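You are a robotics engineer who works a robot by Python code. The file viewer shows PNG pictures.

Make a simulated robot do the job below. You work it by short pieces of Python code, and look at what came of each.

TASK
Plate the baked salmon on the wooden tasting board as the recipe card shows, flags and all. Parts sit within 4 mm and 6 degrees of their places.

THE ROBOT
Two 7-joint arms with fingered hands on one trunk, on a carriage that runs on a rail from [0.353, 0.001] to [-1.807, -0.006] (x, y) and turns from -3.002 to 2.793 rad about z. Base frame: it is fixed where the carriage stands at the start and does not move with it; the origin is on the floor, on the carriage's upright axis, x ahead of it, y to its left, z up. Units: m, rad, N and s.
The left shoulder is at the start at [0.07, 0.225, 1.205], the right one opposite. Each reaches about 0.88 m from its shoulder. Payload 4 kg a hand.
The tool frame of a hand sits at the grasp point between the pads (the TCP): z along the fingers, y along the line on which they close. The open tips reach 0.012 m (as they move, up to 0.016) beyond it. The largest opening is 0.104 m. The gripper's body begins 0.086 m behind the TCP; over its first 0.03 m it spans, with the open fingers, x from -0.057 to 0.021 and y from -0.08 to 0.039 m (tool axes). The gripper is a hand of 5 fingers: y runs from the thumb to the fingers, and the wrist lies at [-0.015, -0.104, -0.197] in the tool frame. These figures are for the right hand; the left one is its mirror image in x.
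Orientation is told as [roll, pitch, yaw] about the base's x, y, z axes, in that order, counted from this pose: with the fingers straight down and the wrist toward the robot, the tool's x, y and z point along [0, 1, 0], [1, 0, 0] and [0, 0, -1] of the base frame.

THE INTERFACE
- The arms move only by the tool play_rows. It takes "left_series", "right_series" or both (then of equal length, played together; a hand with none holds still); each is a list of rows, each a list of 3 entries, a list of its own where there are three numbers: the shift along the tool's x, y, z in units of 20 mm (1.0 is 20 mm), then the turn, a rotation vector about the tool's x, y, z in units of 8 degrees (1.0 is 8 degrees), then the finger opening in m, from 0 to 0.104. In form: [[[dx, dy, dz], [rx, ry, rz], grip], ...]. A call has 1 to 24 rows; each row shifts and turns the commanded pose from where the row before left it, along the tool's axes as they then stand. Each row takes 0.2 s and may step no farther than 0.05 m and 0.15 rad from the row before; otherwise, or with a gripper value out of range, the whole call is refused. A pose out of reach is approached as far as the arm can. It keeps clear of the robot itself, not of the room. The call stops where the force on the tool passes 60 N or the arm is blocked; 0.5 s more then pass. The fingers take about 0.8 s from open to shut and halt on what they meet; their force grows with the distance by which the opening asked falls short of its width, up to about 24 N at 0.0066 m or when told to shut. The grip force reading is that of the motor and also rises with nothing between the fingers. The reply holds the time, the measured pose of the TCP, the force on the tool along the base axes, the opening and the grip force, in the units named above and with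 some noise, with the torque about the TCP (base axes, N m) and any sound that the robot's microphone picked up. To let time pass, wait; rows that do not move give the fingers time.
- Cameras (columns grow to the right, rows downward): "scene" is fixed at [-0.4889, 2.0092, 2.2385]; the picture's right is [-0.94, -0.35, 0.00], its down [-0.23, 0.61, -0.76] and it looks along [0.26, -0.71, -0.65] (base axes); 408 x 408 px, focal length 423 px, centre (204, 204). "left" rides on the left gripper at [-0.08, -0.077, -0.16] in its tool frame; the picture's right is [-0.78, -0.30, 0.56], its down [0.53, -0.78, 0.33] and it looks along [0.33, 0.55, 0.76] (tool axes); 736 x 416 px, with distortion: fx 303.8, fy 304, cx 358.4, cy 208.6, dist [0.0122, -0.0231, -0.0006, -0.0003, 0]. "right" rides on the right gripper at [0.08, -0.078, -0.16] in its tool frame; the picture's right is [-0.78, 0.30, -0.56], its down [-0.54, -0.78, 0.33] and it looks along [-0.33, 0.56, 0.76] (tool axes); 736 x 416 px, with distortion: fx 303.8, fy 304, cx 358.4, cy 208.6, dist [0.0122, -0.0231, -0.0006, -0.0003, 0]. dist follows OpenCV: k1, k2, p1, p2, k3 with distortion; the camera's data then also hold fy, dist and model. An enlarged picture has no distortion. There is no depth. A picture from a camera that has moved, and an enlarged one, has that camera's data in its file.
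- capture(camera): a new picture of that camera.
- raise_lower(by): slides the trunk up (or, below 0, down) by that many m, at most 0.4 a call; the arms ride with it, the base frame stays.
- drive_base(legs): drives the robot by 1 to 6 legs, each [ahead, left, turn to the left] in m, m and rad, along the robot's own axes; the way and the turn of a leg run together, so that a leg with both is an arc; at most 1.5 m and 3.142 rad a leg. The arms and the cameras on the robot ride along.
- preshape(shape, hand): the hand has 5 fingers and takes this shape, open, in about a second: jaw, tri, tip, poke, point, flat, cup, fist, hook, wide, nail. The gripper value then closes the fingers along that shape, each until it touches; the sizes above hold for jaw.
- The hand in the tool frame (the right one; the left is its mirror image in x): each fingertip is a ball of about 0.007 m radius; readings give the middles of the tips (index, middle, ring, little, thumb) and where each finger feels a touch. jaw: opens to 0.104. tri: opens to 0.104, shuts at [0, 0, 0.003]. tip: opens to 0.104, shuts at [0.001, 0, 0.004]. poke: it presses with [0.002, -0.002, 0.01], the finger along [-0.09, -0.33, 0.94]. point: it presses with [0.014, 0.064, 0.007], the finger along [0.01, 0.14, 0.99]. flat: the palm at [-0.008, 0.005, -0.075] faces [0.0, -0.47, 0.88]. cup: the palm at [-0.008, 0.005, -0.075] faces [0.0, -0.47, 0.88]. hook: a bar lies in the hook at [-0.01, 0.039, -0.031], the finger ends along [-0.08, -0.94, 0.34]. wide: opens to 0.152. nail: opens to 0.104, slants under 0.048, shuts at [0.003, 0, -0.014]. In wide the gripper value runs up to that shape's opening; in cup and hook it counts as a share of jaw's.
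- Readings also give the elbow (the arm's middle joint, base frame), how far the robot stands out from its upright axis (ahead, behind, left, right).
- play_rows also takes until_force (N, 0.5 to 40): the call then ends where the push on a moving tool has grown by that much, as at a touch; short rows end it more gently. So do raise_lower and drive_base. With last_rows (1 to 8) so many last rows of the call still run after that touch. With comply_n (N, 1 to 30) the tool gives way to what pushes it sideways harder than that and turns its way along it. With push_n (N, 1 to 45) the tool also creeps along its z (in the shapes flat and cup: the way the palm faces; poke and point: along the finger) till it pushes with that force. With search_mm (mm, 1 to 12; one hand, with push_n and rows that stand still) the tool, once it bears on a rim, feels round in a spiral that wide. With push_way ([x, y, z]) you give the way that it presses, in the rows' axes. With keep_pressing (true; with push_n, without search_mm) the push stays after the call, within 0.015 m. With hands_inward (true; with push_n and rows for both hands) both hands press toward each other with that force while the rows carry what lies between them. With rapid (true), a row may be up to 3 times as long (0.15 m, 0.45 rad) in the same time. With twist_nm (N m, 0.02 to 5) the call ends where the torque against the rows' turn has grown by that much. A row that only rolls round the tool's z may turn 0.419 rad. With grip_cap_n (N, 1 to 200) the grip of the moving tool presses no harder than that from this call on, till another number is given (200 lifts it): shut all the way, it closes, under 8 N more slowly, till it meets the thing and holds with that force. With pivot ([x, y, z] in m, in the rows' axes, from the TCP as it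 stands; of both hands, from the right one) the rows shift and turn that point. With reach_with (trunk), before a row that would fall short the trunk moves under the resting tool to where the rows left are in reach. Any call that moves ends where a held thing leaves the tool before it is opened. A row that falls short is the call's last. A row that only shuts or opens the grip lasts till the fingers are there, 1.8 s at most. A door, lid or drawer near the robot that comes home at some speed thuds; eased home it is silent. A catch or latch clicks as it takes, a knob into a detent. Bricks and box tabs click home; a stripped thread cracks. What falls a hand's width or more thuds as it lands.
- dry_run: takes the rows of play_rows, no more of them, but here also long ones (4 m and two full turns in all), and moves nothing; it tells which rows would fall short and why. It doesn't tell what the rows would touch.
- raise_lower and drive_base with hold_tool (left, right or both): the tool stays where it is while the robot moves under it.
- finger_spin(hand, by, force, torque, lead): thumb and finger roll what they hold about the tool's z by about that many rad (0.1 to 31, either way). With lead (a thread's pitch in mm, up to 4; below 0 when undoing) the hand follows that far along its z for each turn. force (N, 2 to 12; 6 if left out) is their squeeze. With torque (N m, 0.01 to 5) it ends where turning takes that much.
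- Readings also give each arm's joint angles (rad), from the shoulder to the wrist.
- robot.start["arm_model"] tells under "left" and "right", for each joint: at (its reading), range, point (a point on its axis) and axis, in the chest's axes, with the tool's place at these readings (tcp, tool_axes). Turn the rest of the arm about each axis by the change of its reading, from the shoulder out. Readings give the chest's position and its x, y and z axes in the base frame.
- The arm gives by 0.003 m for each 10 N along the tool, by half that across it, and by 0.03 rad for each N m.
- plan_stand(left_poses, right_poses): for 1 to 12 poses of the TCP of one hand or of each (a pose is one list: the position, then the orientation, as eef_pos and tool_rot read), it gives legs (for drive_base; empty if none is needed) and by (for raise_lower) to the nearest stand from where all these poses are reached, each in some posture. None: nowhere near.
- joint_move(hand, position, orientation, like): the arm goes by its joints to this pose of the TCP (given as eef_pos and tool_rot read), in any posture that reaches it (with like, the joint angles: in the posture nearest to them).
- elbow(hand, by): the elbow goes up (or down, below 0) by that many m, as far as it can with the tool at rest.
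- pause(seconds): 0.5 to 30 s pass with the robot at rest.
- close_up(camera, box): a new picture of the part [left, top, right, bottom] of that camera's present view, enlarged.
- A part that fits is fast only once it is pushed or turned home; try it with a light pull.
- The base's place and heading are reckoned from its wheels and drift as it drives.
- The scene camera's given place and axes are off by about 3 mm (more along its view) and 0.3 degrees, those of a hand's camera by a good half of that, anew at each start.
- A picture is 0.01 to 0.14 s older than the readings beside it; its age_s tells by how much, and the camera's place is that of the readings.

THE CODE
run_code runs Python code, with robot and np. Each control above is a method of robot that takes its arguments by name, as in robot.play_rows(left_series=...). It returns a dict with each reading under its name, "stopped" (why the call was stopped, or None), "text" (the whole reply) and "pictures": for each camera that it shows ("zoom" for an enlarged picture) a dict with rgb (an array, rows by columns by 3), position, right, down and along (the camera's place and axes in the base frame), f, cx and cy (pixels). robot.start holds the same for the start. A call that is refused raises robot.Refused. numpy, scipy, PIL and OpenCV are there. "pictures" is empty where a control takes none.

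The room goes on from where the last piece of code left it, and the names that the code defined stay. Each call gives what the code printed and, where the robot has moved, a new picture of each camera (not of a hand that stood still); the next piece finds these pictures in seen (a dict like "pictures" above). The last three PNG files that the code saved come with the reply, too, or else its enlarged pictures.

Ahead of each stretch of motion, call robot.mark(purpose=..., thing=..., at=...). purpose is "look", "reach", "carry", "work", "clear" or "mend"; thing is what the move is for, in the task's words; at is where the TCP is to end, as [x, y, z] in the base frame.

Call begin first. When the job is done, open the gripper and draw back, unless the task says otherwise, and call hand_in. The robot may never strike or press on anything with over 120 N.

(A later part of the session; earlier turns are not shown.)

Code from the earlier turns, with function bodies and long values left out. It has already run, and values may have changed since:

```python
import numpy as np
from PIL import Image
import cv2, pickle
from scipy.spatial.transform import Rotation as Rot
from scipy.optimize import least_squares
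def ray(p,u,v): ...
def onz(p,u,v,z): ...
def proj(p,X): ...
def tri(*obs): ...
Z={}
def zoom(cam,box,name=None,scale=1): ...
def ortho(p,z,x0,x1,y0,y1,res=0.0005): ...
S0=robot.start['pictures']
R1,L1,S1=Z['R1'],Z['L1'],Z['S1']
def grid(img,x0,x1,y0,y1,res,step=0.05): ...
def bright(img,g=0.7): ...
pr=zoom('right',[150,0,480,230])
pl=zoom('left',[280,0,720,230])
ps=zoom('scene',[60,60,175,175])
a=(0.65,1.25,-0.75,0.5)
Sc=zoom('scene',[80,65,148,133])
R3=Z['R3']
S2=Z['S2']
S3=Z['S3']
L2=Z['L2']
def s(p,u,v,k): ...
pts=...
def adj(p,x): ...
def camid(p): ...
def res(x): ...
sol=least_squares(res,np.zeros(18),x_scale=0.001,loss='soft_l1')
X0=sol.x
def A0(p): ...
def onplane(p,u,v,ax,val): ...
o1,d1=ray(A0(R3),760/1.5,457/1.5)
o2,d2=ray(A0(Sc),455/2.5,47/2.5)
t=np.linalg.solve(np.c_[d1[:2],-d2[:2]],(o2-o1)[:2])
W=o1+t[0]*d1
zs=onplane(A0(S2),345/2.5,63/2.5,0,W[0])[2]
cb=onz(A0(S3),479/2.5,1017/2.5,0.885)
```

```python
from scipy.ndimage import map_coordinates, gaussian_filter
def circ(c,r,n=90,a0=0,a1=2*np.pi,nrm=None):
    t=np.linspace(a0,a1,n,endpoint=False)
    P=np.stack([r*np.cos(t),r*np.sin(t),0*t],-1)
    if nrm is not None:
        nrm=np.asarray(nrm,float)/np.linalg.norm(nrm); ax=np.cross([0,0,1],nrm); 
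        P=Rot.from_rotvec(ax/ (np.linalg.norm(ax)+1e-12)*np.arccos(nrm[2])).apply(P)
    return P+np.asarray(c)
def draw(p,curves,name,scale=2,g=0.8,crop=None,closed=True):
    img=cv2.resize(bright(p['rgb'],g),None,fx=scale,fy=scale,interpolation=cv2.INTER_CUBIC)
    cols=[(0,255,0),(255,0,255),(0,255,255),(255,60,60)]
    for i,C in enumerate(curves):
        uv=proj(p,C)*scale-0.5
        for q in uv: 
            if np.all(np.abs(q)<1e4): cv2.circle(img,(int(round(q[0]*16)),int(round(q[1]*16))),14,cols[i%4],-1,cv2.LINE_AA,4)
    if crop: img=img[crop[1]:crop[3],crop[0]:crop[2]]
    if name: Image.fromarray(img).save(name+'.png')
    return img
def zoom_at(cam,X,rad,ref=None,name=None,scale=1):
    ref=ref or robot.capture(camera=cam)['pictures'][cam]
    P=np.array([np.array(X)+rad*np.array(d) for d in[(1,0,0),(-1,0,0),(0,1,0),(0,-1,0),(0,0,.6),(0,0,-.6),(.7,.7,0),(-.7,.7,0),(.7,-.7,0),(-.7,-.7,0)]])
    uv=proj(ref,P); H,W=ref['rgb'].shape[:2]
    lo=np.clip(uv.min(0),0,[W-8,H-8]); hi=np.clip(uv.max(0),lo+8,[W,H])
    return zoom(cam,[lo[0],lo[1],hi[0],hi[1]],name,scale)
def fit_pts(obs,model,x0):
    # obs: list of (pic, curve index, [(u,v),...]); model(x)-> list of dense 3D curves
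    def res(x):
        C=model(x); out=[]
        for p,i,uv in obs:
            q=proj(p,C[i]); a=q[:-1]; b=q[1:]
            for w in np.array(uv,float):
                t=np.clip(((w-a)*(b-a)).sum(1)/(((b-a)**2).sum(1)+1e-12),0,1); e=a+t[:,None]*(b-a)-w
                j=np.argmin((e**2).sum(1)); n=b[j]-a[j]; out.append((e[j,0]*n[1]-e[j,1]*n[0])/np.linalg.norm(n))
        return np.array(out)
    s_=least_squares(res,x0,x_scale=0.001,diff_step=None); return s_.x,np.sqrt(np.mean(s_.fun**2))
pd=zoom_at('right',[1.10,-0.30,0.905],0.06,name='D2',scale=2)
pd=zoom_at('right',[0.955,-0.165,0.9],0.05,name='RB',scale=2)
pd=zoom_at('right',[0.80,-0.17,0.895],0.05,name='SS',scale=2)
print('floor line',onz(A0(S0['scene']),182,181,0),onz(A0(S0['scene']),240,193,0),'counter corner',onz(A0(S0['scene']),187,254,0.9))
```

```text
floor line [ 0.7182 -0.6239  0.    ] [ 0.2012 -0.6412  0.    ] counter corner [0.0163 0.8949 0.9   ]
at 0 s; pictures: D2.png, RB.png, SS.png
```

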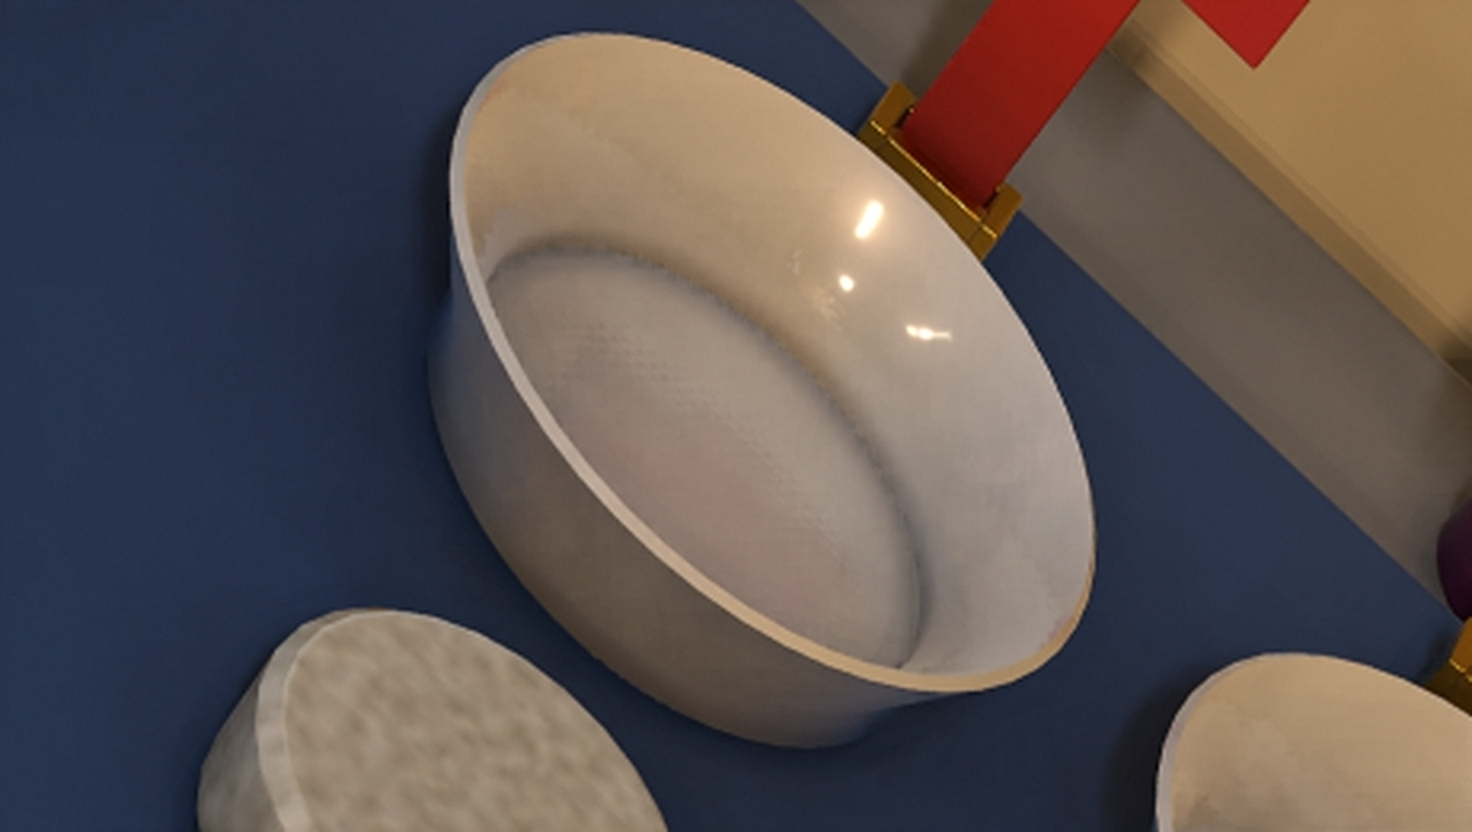

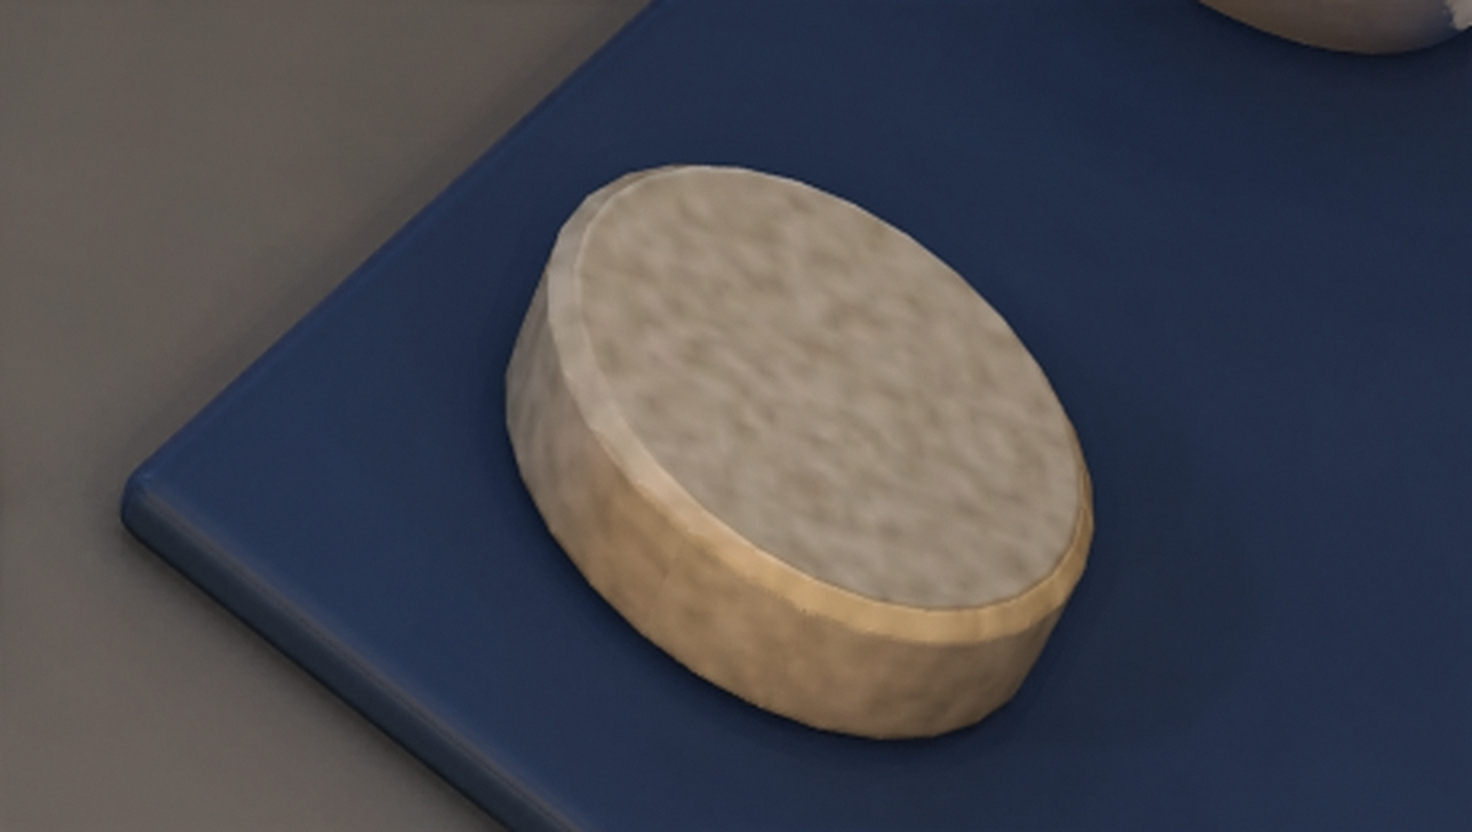

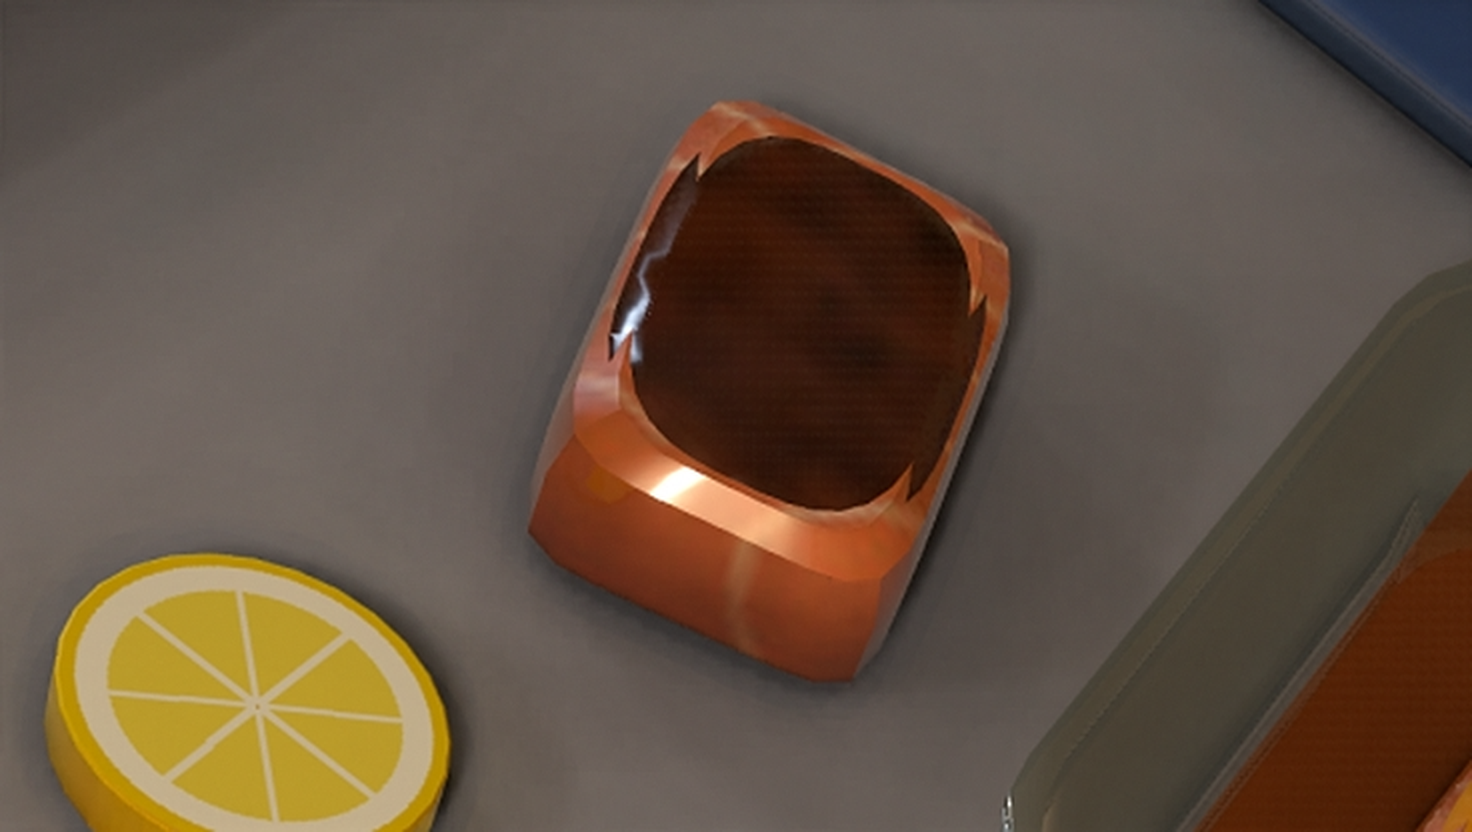

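```python
def H(l,k=2): return [(u/k,v/k) for u,v in l]
def C(c,r): return circ(c,r,361,0,2*np.pi*361/360)
D2=A0(Z['D2']);RB=A0(Z['RB'])
zm=0.891
obs=[(D2,0,H([(600,32),(470,98),(449,180),(480,320),(590,497),(760,634),(950,692),(1075,630),(1096,540),(1040,360),(900,175),(750,70)])),
(D2,1,H([(429,370),(460,490),(560,625),(680,712),(800,748)])),
(D2,2,H([(520,258),(600,250),(720,305),(840,410),(910,530),(920,620)]))]
x,e=fit_pts(obs,lambda x:[C([x[0],x[1],x[2]],x[3]),C([x[0],x[1],zm],x[4]),C([x[0],x[1],x[5]],x[6])],np.array([1.1,-.3,.917,.044,.034,.895,.031]));print('dish',x,e)
obs=[(RB,0,H([(700,167),(605,205),(580,290),(640,440),(780,565),(930,608),(1050,570),(1080,490),(1020,345),(880,218)])),
(RB,1,H([(548,290),(590,425),(690,545),(830,625),(960,643),(1060,610),(1094,520)])),
(RB,2,H([(507,425),(550,535),(640,635),(760,708),(900,739),(985,718)]))]
x,e=fit_pts(obs,lambda x:[C([x[0],x[1],x[2]],x[3]),C([x[0],x[1],x[4]],x[5]),C([x[0],x[1],zm+.001],x[5])],np.array([.955,-.165,.91,.026,.907,.028]));print('rice',x,e)
R0=np.array([[0,1,0],[1,0,0],[0,0,-1.]]).T
def RT(yaw=0,pitch=0,roll=0): return Rot.from_euler('xyz',[roll,pitch,yaw],degrees=True).as_matrix()@R0
def rpy(R): return Rot.from_matrix(R@R0.T).as_euler('xyz')
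def pose(p,R): return [float(a) for a in list(p)+list(rpy(R))]
def ps(L):
    try:
        r=robot.plan_stand(right_poses=[pose(p,R) for p,R in L]); print(r['text'])
    except robot.Refused as e: print('ref',e)
board=[([.798,-.031,.93],RT(-8)),([.844,.293,.93],RT(-8))]
ps(board+[([1.1,-.54,.91],RT(-30)),([1.1,-.155,.91],RT(0))])
ps(board+[([1.167,-.50,.96],RT(0)),([1.167,-.50,1.0],RT(0))])
ps(board+[([1.225,-.41,.892],RT(-23))])
ps(board+[([.736,-.153,.892],RT(0)),([.82,-.44,.9],RT(0))])
ps(board+[([.736,-.153,.892],RT(0)),([.82,-.44,.9],RT(0)),([1.1,-.54,.91],RT(-30))])
r=robot.dry_run(right_series=[[[0,5,0],[0,0,0],0.1]]); print(r)
```

```text
dish [ 1.1008 -0.2982  0.9144  0.0462  0.0356  0.8942  0.0332] 1.0184367572468416
rice [ 0.9571 -0.1685  0.9081  0.0257  0.9056  0.028 ] 1.0950524752623192
legs: [[0.3533, 0.0012, 0.0], [0.0, 0.0, 0.524]]
by: -0.2
legs: None
by: None
legs: None
by: None
legs: [[0.1513, 0.0005, 0.0], [0.0, 0.0, 1.047]]
by: 0.0
legs: None
by: None
{'stopped': None, 'text': 'every row is in reach\nright fingertips at the last pose, as now bent (base frame): [[0.676, -0.342, 1.177], [0.677, -0.359, 1.176], [0.678, -0.376, 1.18], [0.676, -0.391, 1.199], [0.559, -0.348, 1.178]]', 'every row is in reach': '', 'right fingertips at the last pose, as now bent (base frame)': [[0.676, -0.342, 1.177], [0.677, -0.359, 1.176], [0.678, -0.376, 1.18], [0.676, -0.391, 1.199], [0.559, -0.348, 1.178]], 'pictures': {}}
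at 0 s; pictures: scene
```

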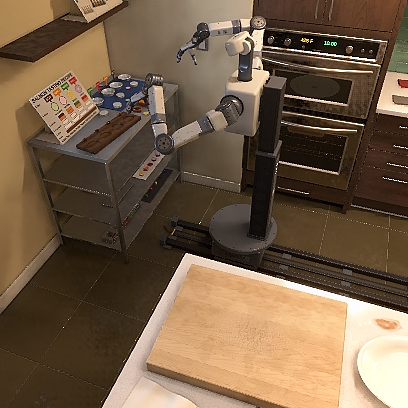

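```python
AM=robot.start['arm_model']
def rotm(a,t):
    K=np.array([[0,-a[2],a[1]],[a[2],0,-a[0]],[-a[1],a[0],0]]); return np.eye(3)+np.sin(t)*K+(1-np.cos(t))*K@K
class Arm:
    def __init__(s,m):
        s.at=np.array(m['at']);s.rng=np.array(m['range']);s.pt=np.array(m['point']);a=np.array(m['axis']);s.ax=a/np.linalg.norm(a,axis=1)[:,None]
        s.tcp=np.array(m['tcp']);s.Rt=Rot.from_matrix(np.array(m['tool_axes']).T).as_matrix()
    def fk(s,q):
        R=np.eye(3);t=np.zeros(3);P=[];A=[]
        for i in range(7):
            P.append(R@s.pt[i]+t);A.append(R@s.ax[i])
            Ri=rotm(s.ax[i],q[i]-s.at[i]); t=t+R@(s.pt[i]-Ri@s.pt[i]);R=R@Ri
        return R@s.tcp+t,R@s.Rt,np.array(P),np.array(A)
    def ik(s,p,R,q0,it=60):
        q=np.array(q0,float)
        for k in range(it):
            pp,RR,P,A=s.fk(q)
            e=np.r_[p-pp,0.3*Rot.from_matrix(R@RR.T).as_rotvec()]
            if np.linalg.norm(e)<2e-5: break
            J=np.r_[np.cross(A,pp-P).T,0.3*A.T]
            act=np.ones(7,bool)
            for _ in range(3):
                Jm=J*act; dq=Jm.T@np.linalg.solve(Jm@Jm.T+1e-4*np.eye(6),e)
                m=np.abs(dq).max()
                if m>0.3: dq*=0.3/m
                bad=((q+dq<s.rng[:,0]+0.02)|(q+dq>s.rng[:,1]-0.02))&act
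                if not bad.any(): break
                act&=~bad
            q=np.clip(q+dq,s.rng[:,0]+0.02,s.rng[:,1]-0.02)
        return q,np.linalg.norm(e)
AR=Arm(AM['right'])
def chest(x0,h,dz): return np.array([x0,0.001,1.2046+dz]),Rot.from_euler('z',h).as_matrix()
def swivel_solutions(p,R,st,n=36):
    c,Rc=chest(*st); pc=Rc.T@(np.array(p)-c); Rl=Rc.T@R
    sh=AR.pt[1]; wl=AR.Rt.T@(AR.pt[5]-AR.tcp); w=pc+Rl@wl
    L1=np.linalg.norm(AR.pt[3]-sh);L2=np.linalg.norm(AR.pt[5]-AR.pt[3]);d=np.linalg.norm(w-sh)
    if d>L1+L2-1e-3 or d<0.207: return d,[]
    u=(w-sh)/d; a=(L1*L1-L2*L2+d*d)/(2*d); r=np.sqrt(L1*L1-a*a)
    up=np.array([0,0,1.])-u*u[2]; up/=np.linalg.norm(up); rt=np.cross(u,up)
    hax=Rl@AR.Rt.T@AR.ax[6]*-1
    out=[]
    for t in np.arange(0,181,15):
        el=sh+a*u+r*(np.cos(np.radians(t))*up+np.sin(np.radians(t))*rt)
        f=(w-el)/L2; hd=-(Rl@AR.Rt.T@AR.ax[6])*-1
        bend=np.arccos(np.clip(f@(Rl@AR.Rt.T@AR.ax[6]),-1,1))
        out.append((t,round(bend,2),np.round(Rc@el+c,2)))
    return d,out
print(AR.fk(robot.start['right_joint angles'])[0], np.linalg.norm(AR.pt[3]-AR.pt[1]),np.linalg.norm(AR.pt[5]-AR.pt[3]))
print(AR.Rt.T@(AR.pt[5]-AR.tcp),AR.Rt.T@AR.ax[6])
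for st in [(0.353,0.524,-0.2),(0.353,0.524,0),(0.353,0.524,0.1),(0.25,0.4,0)]:
    print('stand',st)
    for nm,p,R in [('w4',[.798,-.031,.92],RT(-8)),('w1',[.844,.293,.92],RT(-8)),('d4',[1.1,-.54,.91],RT(-30)),('soyflag',[1.167,-.5,.96],RT(0)),('onion',[1.225,-.41,.892],RT(-23)),('lemon',[.736,-.153,.892],RT(0))]:
        d,o=swivel_solutions(p,R,st); print(nm,round(d,3),[(int(t),float(b),e.tolist()) for t,b,e in o[2:11:2]])
```

```text
[ 0.5186 -0.3485 -0.0255] 0.3405764671846839 0.32063065979410016
[-0.015  -0.1044 -0.1973] [-0.      0.6018  0.7987]
stand (0.353, 0.524, -0.2)
w4 0.238 [(30, 1.0, [0.62, -0.28, 1.31]), (60, 1.5, [0.73, -0.34, 1.21]), (90, 2.0, [0.82, -0.32, 1.07]), (120, 2.48, [0.85, -0.25, 0.94]), (150, 2.85, [0.82, -0.13, 0.84])]
w1 0.511 [(30, 1.29, [0.72, -0.0, 1.24]), (60, 1.63, [0.79, -0.02, 1.17]), (90, 1.96, [0.83, -0.01, 1.06]), (120, 2.21, [0.81, 0.02, 0.96]), (150, 2.28, [0.75, 0.07, 0.89])]
d4 0.595 [(30, 0.7, [0.71, -0.38, 1.18]), (60, 0.89, [0.69, -0.43, 1.13]), (90, 1.13, [0.69, -0.45, 1.06]), (120, 1.34, [0.71, -0.44, 0.99]), (150, 1.5, [0.75, -0.41, 0.93])]
soyflag 0.662 []
onion 0.643 [(30, 0.86, [0.81, -0.31, 1.11]), (60, 0.96, [0.81, -0.33, 1.09]), (90, 1.08, [0.81, -0.35, 1.05]), (120, 1.19, [0.82, -0.34, 1.01]), (150, 1.27, [0.83, -0.31, 0.98])]
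lemon 0.136 []
stand (0.353, 0.524, 0)
w4 0.227 [(30, 1.1, [0.81, -0.14, 1.4]), (60, 1.47, [0.84, -0.26, 1.29]), (90, 1.8, [0.82, -0.32, 1.15]), (120, 2.04, [0.75, -0.33, 1.01]), (150, 2.1, [0.64, -0.26, 0.9])]
w1 0.507 [(30, 1.07, [0.75, 0.06, 1.34]), (60, 1.42, [0.81, 0.02, 1.26]), (90, 1.72, [0.83, -0.01, 1.16]), (120, 1.92, [0.8, -0.02, 1.05]), (150, 1.97, [0.72, 0.0, 0.98])]
d4 0.594 [(30, 0.38, [0.75, -0.41, 1.28]), (60, 0.6, [0.71, -0.45, 1.23]), (90, 0.84, [0.69, -0.45, 1.15]), (120, 1.03, [0.69, -0.43, 1.08]), (150, 1.17, [0.71, -0.38, 1.03])]
soyflag 0.646 [(30, 0.76, [0.79, -0.37, 1.24]), (60, 0.81, [0.77, -0.4, 1.22]), (90, 0.9, [0.76, -0.4, 1.18]), (120, 1.02, [0.77, -0.39, 1.14]), (150, 1.12, [0.78, -0.37, 1.12])]
onion 0.648 [(30, 0.58, [0.83, -0.31, 1.2]), (60, 0.67, [0.82, -0.33, 1.18]), (90, 0.78, [0.81, -0.34, 1.15]), (120, 0.87, [0.81, -0.33, 1.11]), (150, 0.93, [0.81, -0.3, 1.09])]
lemon 0.157 []
stand (0.353, 0.524, 0.1)
w4 0.281 [(30, 1.2, [0.85, -0.1, 1.39]), (60, 1.46, [0.86, -0.23, 1.31]), (90, 1.66, [0.8, -0.32, 1.2]), (120, 1.75, [0.7, -0.35, 1.08]), (150, 1.71, [0.58, -0.31, 1.0])]
w1 0.533 [(30, 1.0, [0.75, 0.09, 1.37]), (60, 1.31, [0.81, 0.04, 1.3]), (90, 1.57, [0.81, -0.01, 1.21]), (120, 1.73, [0.78, -0.03, 1.12]), (150, 1.75, [0.7, -0.02, 1.05])]
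d4 0.618 [(30, 0.3, [0.76, -0.4, 1.3]), (60, 0.48, [0.73, -0.43, 1.26]), (90, 0.66, [0.7, -0.43, 1.2]), (120, 0.82, [0.7, -0.41, 1.15]), (150, 0.93, [0.71, -0.36, 1.11])]
soyflag 0.661 []
onion 0.673 []
lemon 0.24 [(30, 1.42, [0.82, -0.34, 1.29]), (60, 1.33, [0.71, -0.44, 1.24]), (90, 1.23, [0.56, -0.47, 1.17]), (120, 1.14, [0.43, -0.42, 1.1]), (150, 1.09, [0.34, -0.3, 1.05])]
stand (0.25, 0.4, 0)
w4 0.337 [(30, 0.85, [0.69, -0.19, 1.39]), (60, 1.23, [0.71, -0.3, 1.29]), (90, 1.56, [0.69, -0.35, 1.16]), (120, 1.8, [0.64, -0.33, 1.02]), (150, 1.91, [0.57, -0.25, 0.92])]
w1 0.586 [(30, 1.01, [0.65, 0.04, 1.29]), (60, 1.26, [0.69, -0.0, 1.23]), (90, 1.48, [0.7, -0.02, 1.16]), (120, 1.62, [0.68, -0.02, 1.08]), (150, 1.66, [0.63, 0.01, 1.03])]
d4 0.688 []
soyflag 0.743 []
onion 0.758 []
lemon 0.257 [(30, 0.88, [0.66, -0.32, 1.37]), (60, 1.08, [0.62, -0.43, 1.27]), (90, 1.31, [0.55, -0.48, 1.14]), (120, 1.52, [0.48, -0.44, 1.0]), (150, 1.66, [0.43, -0.33, 0.9])]
at 0 s; pictures: none, as the robot has not moved
```

```python
ps([([1.167,-.50,.96],RT(0))])
ps([([1.225,-.41,.892],RT(-23))])
ps([([1.225,-.41,.892],RT(-23,-8))])
ps([([1.1,-.155,.91],RT(40)),([1.1,-.3,.91],RT(-60)),([1.1,-.4,.91],RT(-60)),([1.107,-.537,.91],RT(-22)),([.798,-.031,.92],RT(45)),([.844,.293,.92],RT(45))])
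for st in [(0.35,0.6,0.15)]:
    print('stand',st)
    for nm,p,R in [('w4',[.798,-.031,.92],RT(45)),('w4up',[.798,-.031,1.0],RT(45)),('w4',[.798,-.031,.95],RT(-8)),('w1',[.844,.293,.92],RT(45)),('w1',[.844,.293,.95],RT(-8)),('d1',[1.1,-.155,.91],RT(40)),('d2',[1.1,-.3,.91],RT(-60)),('d4',[1.107,-.54,.91],RT(-22)),('soy',[.795,-.17,.895],RT(102)),('soy',[.795,-.17,.895],RT(-78)),('soy',[.795,-.17,.895],RT(12)),('chi',[.825,-.325,.9],RT(95)),('lemon',[.736,-.153,.892],RT(0)),('lemon',[.736,-.153,.95],RT(0))]:
        d,o=swivel_solutions(p,R,st); print(nm,round(d,3),[(int(t),float(b),e.tolist()) for t,b,e in o[0:9:2]])
```

```text
legs: None
by: None
legs: None
by: None
legs: [[0.3533, 0.0012, 0.0], [0.0, 0.0, 0.524]]
by: -0.1
legs: [[0.3533, 0.0012, 0.0], [0.0, 0.0, 0.262]]
by: -0.1
stand (0.35, 0.6, 0.15)
w4 0.312 [(0, 1.02, [0.87, -0.1, 1.41]), (30, 0.84, [0.86, -0.24, 1.38]), (60, 0.74, [0.8, -0.36, 1.31]), (90, 0.78, [0.69, -0.42, 1.22]), (120, 0.93, [0.58, -0.39, 1.13])]
w4up 0.256 [(0, 0.93, [0.84, -0.1, 1.5]), (30, 0.76, [0.84, -0.25, 1.47]), (60, 0.75, [0.79, -0.37, 1.38]), (90, 0.9, [0.7, -0.43, 1.26]), (120, 1.14, [0.6, -0.4, 1.14])]
w4 0.284 [(0, 1.0, [0.8, 0.05, 1.44]), (30, 1.25, [0.87, -0.09, 1.41]), (60, 1.47, [0.87, -0.22, 1.34]), (90, 1.63, [0.8, -0.32, 1.23]), (120, 1.69, [0.69, -0.35, 1.13])]
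w1 0.492 [(0, 0.35, [0.73, 0.13, 1.42]), (30, 0.52, [0.81, 0.05, 1.4]), (60, 0.75, [0.85, -0.02, 1.33]), (90, 0.95, [0.85, -0.08, 1.23]), (120, 1.1, [0.79, -0.11, 1.13])]
w1 0.526 [(0, 0.66, [0.67, 0.16, 1.43]), (30, 0.99, [0.76, 0.1, 1.41]), (60, 1.3, [0.82, 0.05, 1.34]), (90, 1.56, [0.82, -0.0, 1.25]), (120, 1.72, [0.78, -0.02, 1.15])]
d1 0.56 [(0, 0.49, [0.87, -0.2, 1.38]), (30, 0.24, [0.84, -0.29, 1.36]), (60, 0.31, [0.8, -0.35, 1.3]), (90, 0.58, [0.76, -0.36, 1.23]), (120, 0.86, [0.73, -0.33, 1.15])]
d2 0.562 [(0, 0.5, [0.87, -0.19, 1.38]), (30, 0.78, [0.85, -0.28, 1.36]), (60, 1.04, [0.81, -0.34, 1.3]), (90, 1.25, [0.77, -0.35, 1.23]), (120, 1.37, [0.74, -0.33, 1.15])]
d4 0.647 [(0, 0.38, [0.8, -0.35, 1.29]), (30, 0.37, [0.77, -0.38, 1.28]), (60, 0.44, [0.75, -0.39, 1.26]), (90, 0.54, [0.73, -0.39, 1.23]), (120, 0.65, [0.73, -0.37, 1.2])]
soy 0.415 [(0, 0.62, [0.84, -0.27, 1.41]), (30, 0.4, [0.77, -0.38, 1.39]), (60, 0.61, [0.68, -0.45, 1.31]), (90, 1.0, [0.6, -0.45, 1.21]), (120, 1.42, [0.53, -0.39, 1.11])]
soy 0.353 [(0, 0.68, [0.86, -0.04, 1.4]), (30, 1.1, [0.87, -0.18, 1.37]), (60, 1.5, [0.83, -0.3, 1.3]), (90, 1.82, [0.75, -0.37, 1.21]), (120, 2.02, [0.64, -0.37, 1.12])]
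soy 0.314 [(0, 1.14, [0.85, -0.27, 1.37]), (30, 0.98, [0.77, -0.39, 1.34]), (60, 0.85, [0.65, -0.46, 1.29]), (90, 0.8, [0.52, -0.45, 1.21]), (120, 0.86, [0.42, -0.37, 1.13])]
chi 0.495 [(0, 0.86, [0.79, -0.37, 1.41]), (30, 0.78, [0.7, -0.44, 1.38]), (60, 0.95, [0.62, -0.47, 1.31]), (90, 1.26, [0.55, -0.46, 1.22]), (120, 1.61, [0.53, -0.4, 1.13])]
lemon 0.283 [(0, 1.47, [0.86, -0.22, 1.3]), (30, 1.37, [0.79, -0.36, 1.29]), (60, 1.23, [0.67, -0.44, 1.25]), (90, 1.07, [0.52, -0.45, 1.2]), (120, 0.94, [0.4, -0.38, 1.15])]
lemon 0.23 [(0, 1.48, [0.87, -0.22, 1.36]), (30, 1.39, [0.79, -0.36, 1.34]), (60, 1.28, [0.67, -0.45, 1.29]), (90, 1.16, [0.52, -0.46, 1.23]), (120, 1.09, [0.4, -0.39, 1.16])]
at 0 s; pictures: scene
```

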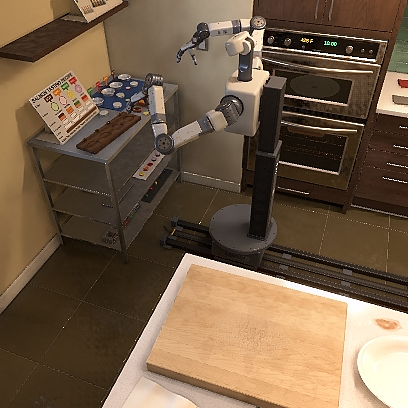

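```python
ST=robot.start
def show(r,extra=()):
    global ST
    ST=r
    print('t',r['time'],'stop',r['stopped'],'pos',r['right_eef_pos'],'rpy',np.degrees(r['right_tool_rot']).round(1),'F',r['right_force'],'w',r['right_gripper_width'],'gf',r['right_grip_force'],'elbow',r['right_elbow'])
    for l in r['text'].split('\n'):
        k=l.split(':')[0]
        if k in extra or not (k.startswith('left_') or k in ('time','right_eef_pos','right_tool_rot','right_force','right_moment','right_gripper_width','right_grip_force','right_shape','right_fingertips','right_joint angles','right_elbow','trunk travel left (down, up)','robot x, y, heading','stands out','chest position','chest axes')): print('   ',l)
robot.mark(purpose='reach',thing='dish',at=[1.10,-0.155,0.912])
r=robot.drive_base(legs=[[0.353,0,0],[0,0,0.6]]); print(r['text']); ST=r
r=robot.preshape(shape='tri',hand='right'); show(r,('right_fingertips',))
```

```text
time: 4.1
left_eef_pos: [0.6865, 0.4935, 1.127]
left_tool_rot: [0.001, 0.0, 0.593]
left_force: [-0.6, -0.5, -0.1]
left_moment: [0.03, -0.02, -0.03]
left_gripper_width: 0.1038
left_grip_force: 0.1
left_shape: jaw
left_fingertips: [[-0.0063, 0.0575, 0.0029], [0.0111, 0.059, 0.004], [0.0285, 0.0601, -0.0001], [0.043, 0.0568, -0.0199], [-0.0003, -0.0589, 0.002]]
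left_joint angles: [1.07, 0.62, -0.48, 1.983, 0.808, -1.99, 0.684]
left_elbow: [0.3939, 0.527, 1.0859]
right_eef_pos: [0.9777, 0.0003, 1.1794]
right_tool_rot: [-0.001, 0.0, 0.591]
right_force: [-0.5, -0.2, -0.6]
right_moment: [-0.01, 0.01, 0.0]
right_gripper_width: 0.1036
right_grip_force: 0.2
right_shape: jaw
right_fingertips: [[0.0059, 0.0588, 0.003], [-0.0108, 0.0586, 0.0044], [-0.0278, 0.0592, -0.0001], [-0.0431, 0.057, -0.0185], [-0.0004, -0.0593, 0.0024]]
right_joint angles: [-0.215, 2.136, 0.408, 1.93, 1.766, -0.965, 0.648]
right_elbow: [0.7434, -0.3503, 1.3865]
trunk travel left (down, up): [-0.7, 0.24]
robot x, y, heading: [0.3498, 0.0041, 0.594]
stands out: [0.627, 2.052, 1.423, 0.589]
chest position: [0.3522, 0.0006, 1.2046]
chest axes: [[0.8308, 0.5566, 0.0002], [-0.5566, 0.8308, 0.0005], [0.0001, -0.0005, 1.0]]
t 5.0 stop None pos [0.9789, 0.0014, 1.1795] rpy [-0.1  0.  33.9] F [-0.4, 0.3, 0.4] w 0.1021 gf 0.1 elbow [0.7434, -0.3503, 1.3865]
    right_fingertips: [[0.0075, 0.0585, 0.0036], [-0.0087, 0.0587, 0.0045], [-0.0245, -0.0074, -0.0498], [-0.037, -0.0086, -0.0574], [-0.0004, -0.0593, 0.0024]]
at 5 s; pictures: scene, right, left
```

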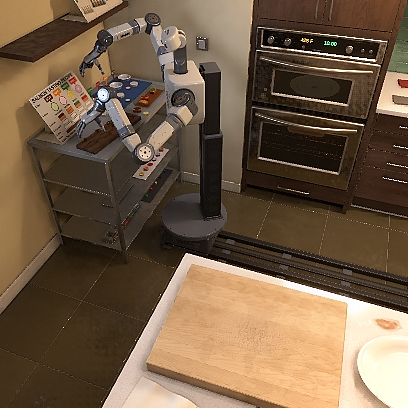

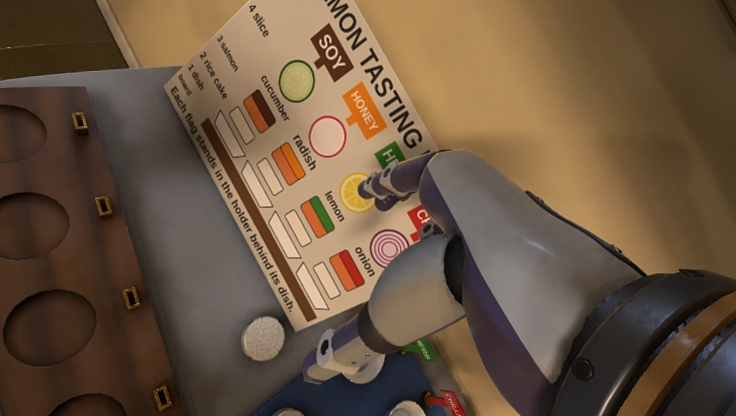

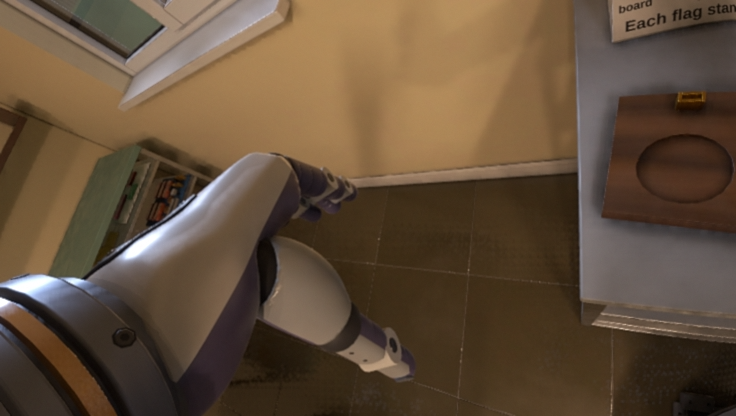

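```python
def Rof(e): return Rot.from_euler('xyz',e).as_matrix()@R0
for i in range(5):
    r=robot.capture(camera='right'); p=r['pictures']['right']
    print({k:r[k] for k in r if k in('right_eef_pos','right_tool_rot','time')},p['position'],p['along'],p['right'])
print(r['text'])
zoom('right',[40,90,150,230],'a',1.5); zoom('right',[100,270,320,416],'b',1.5)
zoom('scene',[70,5,150,95],'c',2.5)
```

```text
{} [0.8685 0.0242 1.3404] [ 0.6486  0.0319 -0.7605] [ 0.6779 -0.4785  0.5581]
{} [0.8685 0.0242 1.3404] [ 0.6486  0.0319 -0.7605] [ 0.6779 -0.4785  0.5581]
{} [0.8685 0.0242 1.3404] [ 0.6486  0.0319 -0.7605] [ 0.6779 -0.4785  0.5581]
{} [0.8685 0.0242 1.3404] [ 0.6486  0.0319 -0.7605] [ 0.6779 -0.4785  0.5581]
{} [0.8685 0.0242 1.3404] [ 0.6486  0.0319 -0.7605] [ 0.6779 -0.4785  0.5581]
taken
at 5 s; pictures: a.png, b.png, c.png
```

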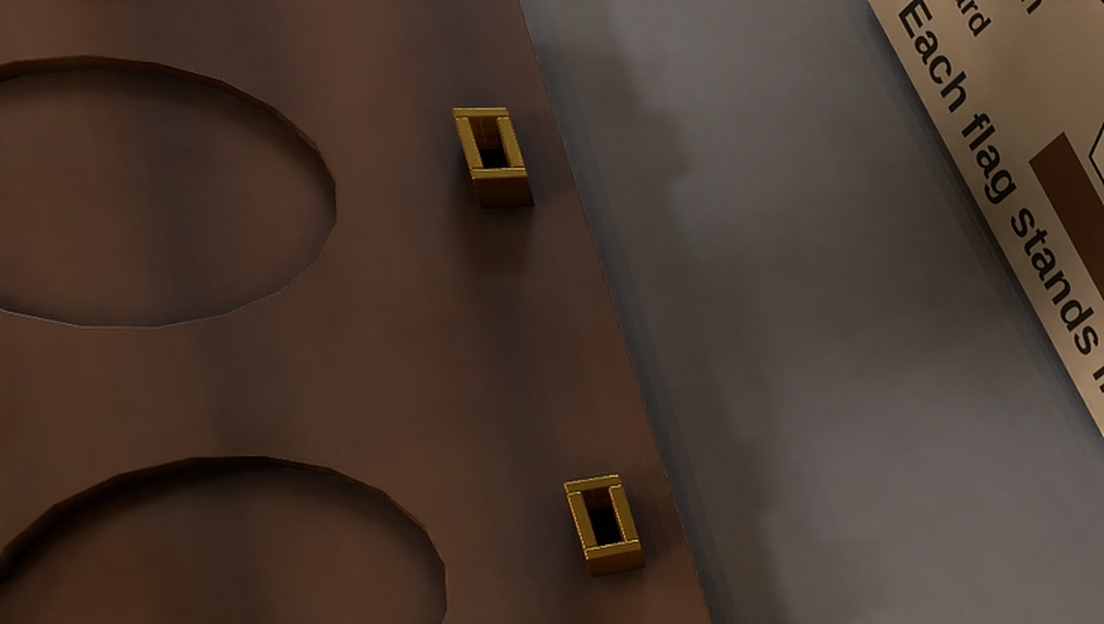

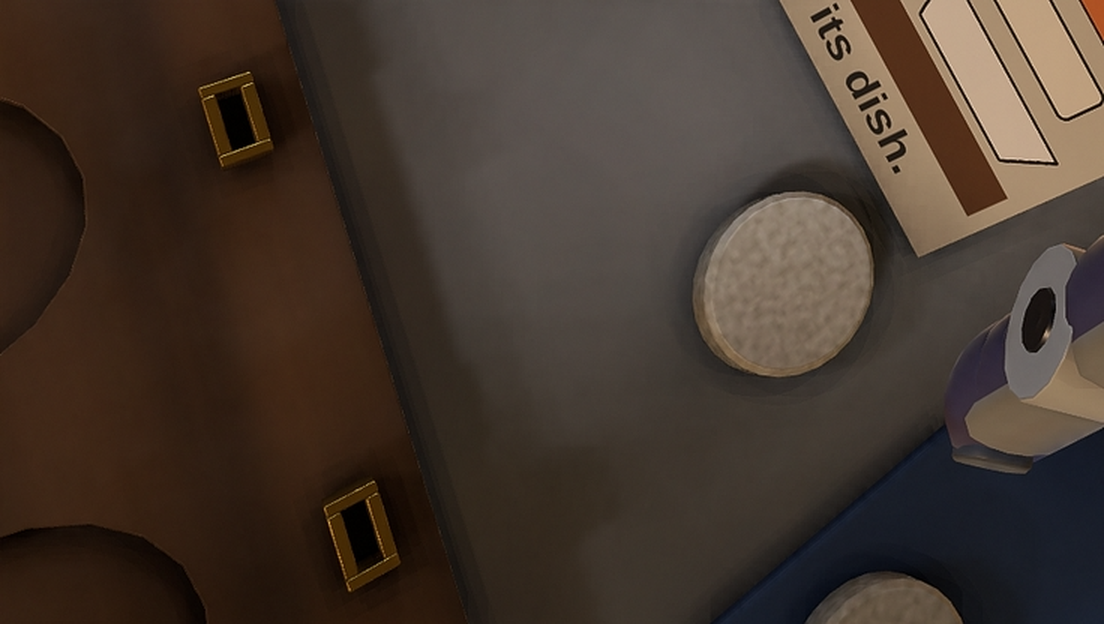

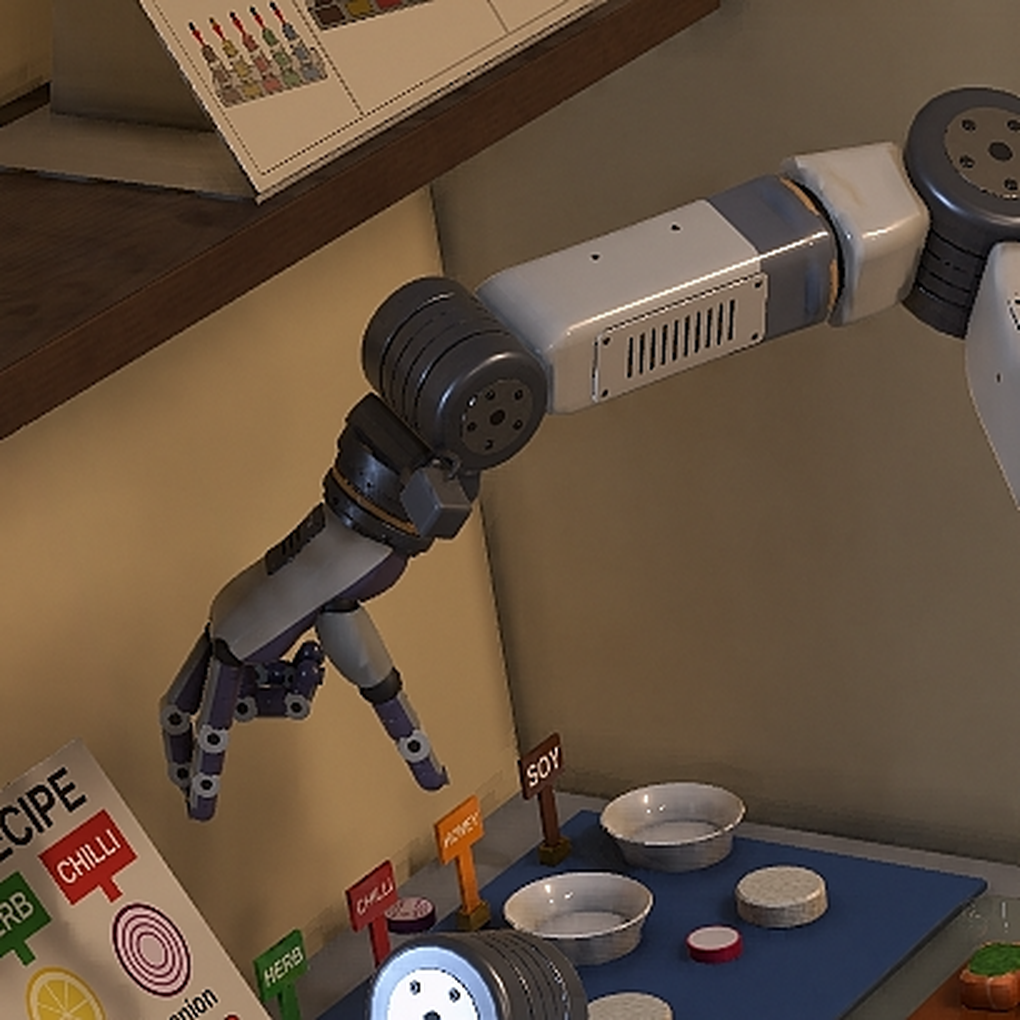

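```python
def tool(r=None):
    r=r or ST; return np.array(r['right_eef_pos']),Rof(r['right_tool_rot'])
def plane_view(p,o,ex,ey,ur,vr,res=0.0003,step=0.02):
    us=np.arange(ur[0],ur[1],res);vs=np.arange(vr[0],vr[1],res);U,V=np.meshgrid(us,vs)
    P=o+U[...,None]*ex+V[...,None]*ey
    uv=proj(p,P.reshape(-1,3)).reshape(U.shape+(2,)).astype(np.float32)
    img=bright(cv2.remap(p['rgb'],uv[...,0]-0.5,uv[...,1]-0.5,cv2.INTER_CUBIC),0.75).copy()
    if step:
        ov=img.copy()
        for u in np.arange(np.ceil(ur[0]/step)*step,ur[1],step):
            c=int(round((u-ur[0])/res));cv2.line(ov,(c,0),(c,img.shape[0]),(0,255,255),1);cv2.putText(img,'%d'%round(u*1000),(c+2,12),0,0.4,(0,255,255),1)
        for v in np.arange(np.ceil(vr[0]/step)*step,vr[1],step):
            c=int(round((v-vr[0])/res));cv2.line(ov,(0,c),(img.shape[1],c),(0,255,255),1);cv2.putText(img,'%d'%round(v*1000),(0,c-2),0,0.4,(0,255,255),1)
        img=cv2.addWeighted(img,0.65,ov,0.35,0)
    return img
p,R=tool()
ph=A0(zoom('scene',[78,26,146,94]))
Image.fromarray(plane_view(ph,p+0.004*R[:,0],R[:,1],R[:,2],(-.14,.1),(-.2,.04))).save('c.png')
pa=zoom('right',[0,70,180,416],'V1'); 
a=(0.74,0.98,-0.1,0.38)
Image.fromarray(grid(bright(ortho(pa,0.906,*a,res=0.0004)),*a,0.0004)).save('a.png')
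for k,b in {'V1a':[40,90,150,230],'V1b':[100,270,320,416],'V1c':[0,70,100,170],'V1d':[0,170,100,270],'V1e':[0,270,130,380],'V1f':[130,50,210,110]}.items(): Z[k]=zoom('right',b)
Z['V1l']=zoom('left',[590,0,736,240]); 
Image.fromarray(cv2.resize(Z['V1l']['rgb'],None,fx=2,fy=2)).save('b.png')
cp=seen['right']; print(R.T@(cp['position']-p),R.T@cp['right'],R.T@cp['down'],R.T@cp['along'])
cp=S0['right'];p_,R_=tool(robot.start); print(R_.T@(cp['position']-p_),R_.T@cp['right'],R_.T@cp['down'],R_.T@cp['along'])
```

```text
[ 0.0803 -0.079  -0.161 ] [-0.7756  0.2963 -0.5573] [-0.5355 -0.7763  0.3325] [-0.3341  0.5564  0.7608]
[ 0.0802 -0.0778 -0.1603] [-0.7754  0.296  -0.5578] [-0.5357 -0.7761  0.3328] [-0.3344  0.5569  0.7602]
at 5 s; pictures: V1.png, a.png, b.png
```

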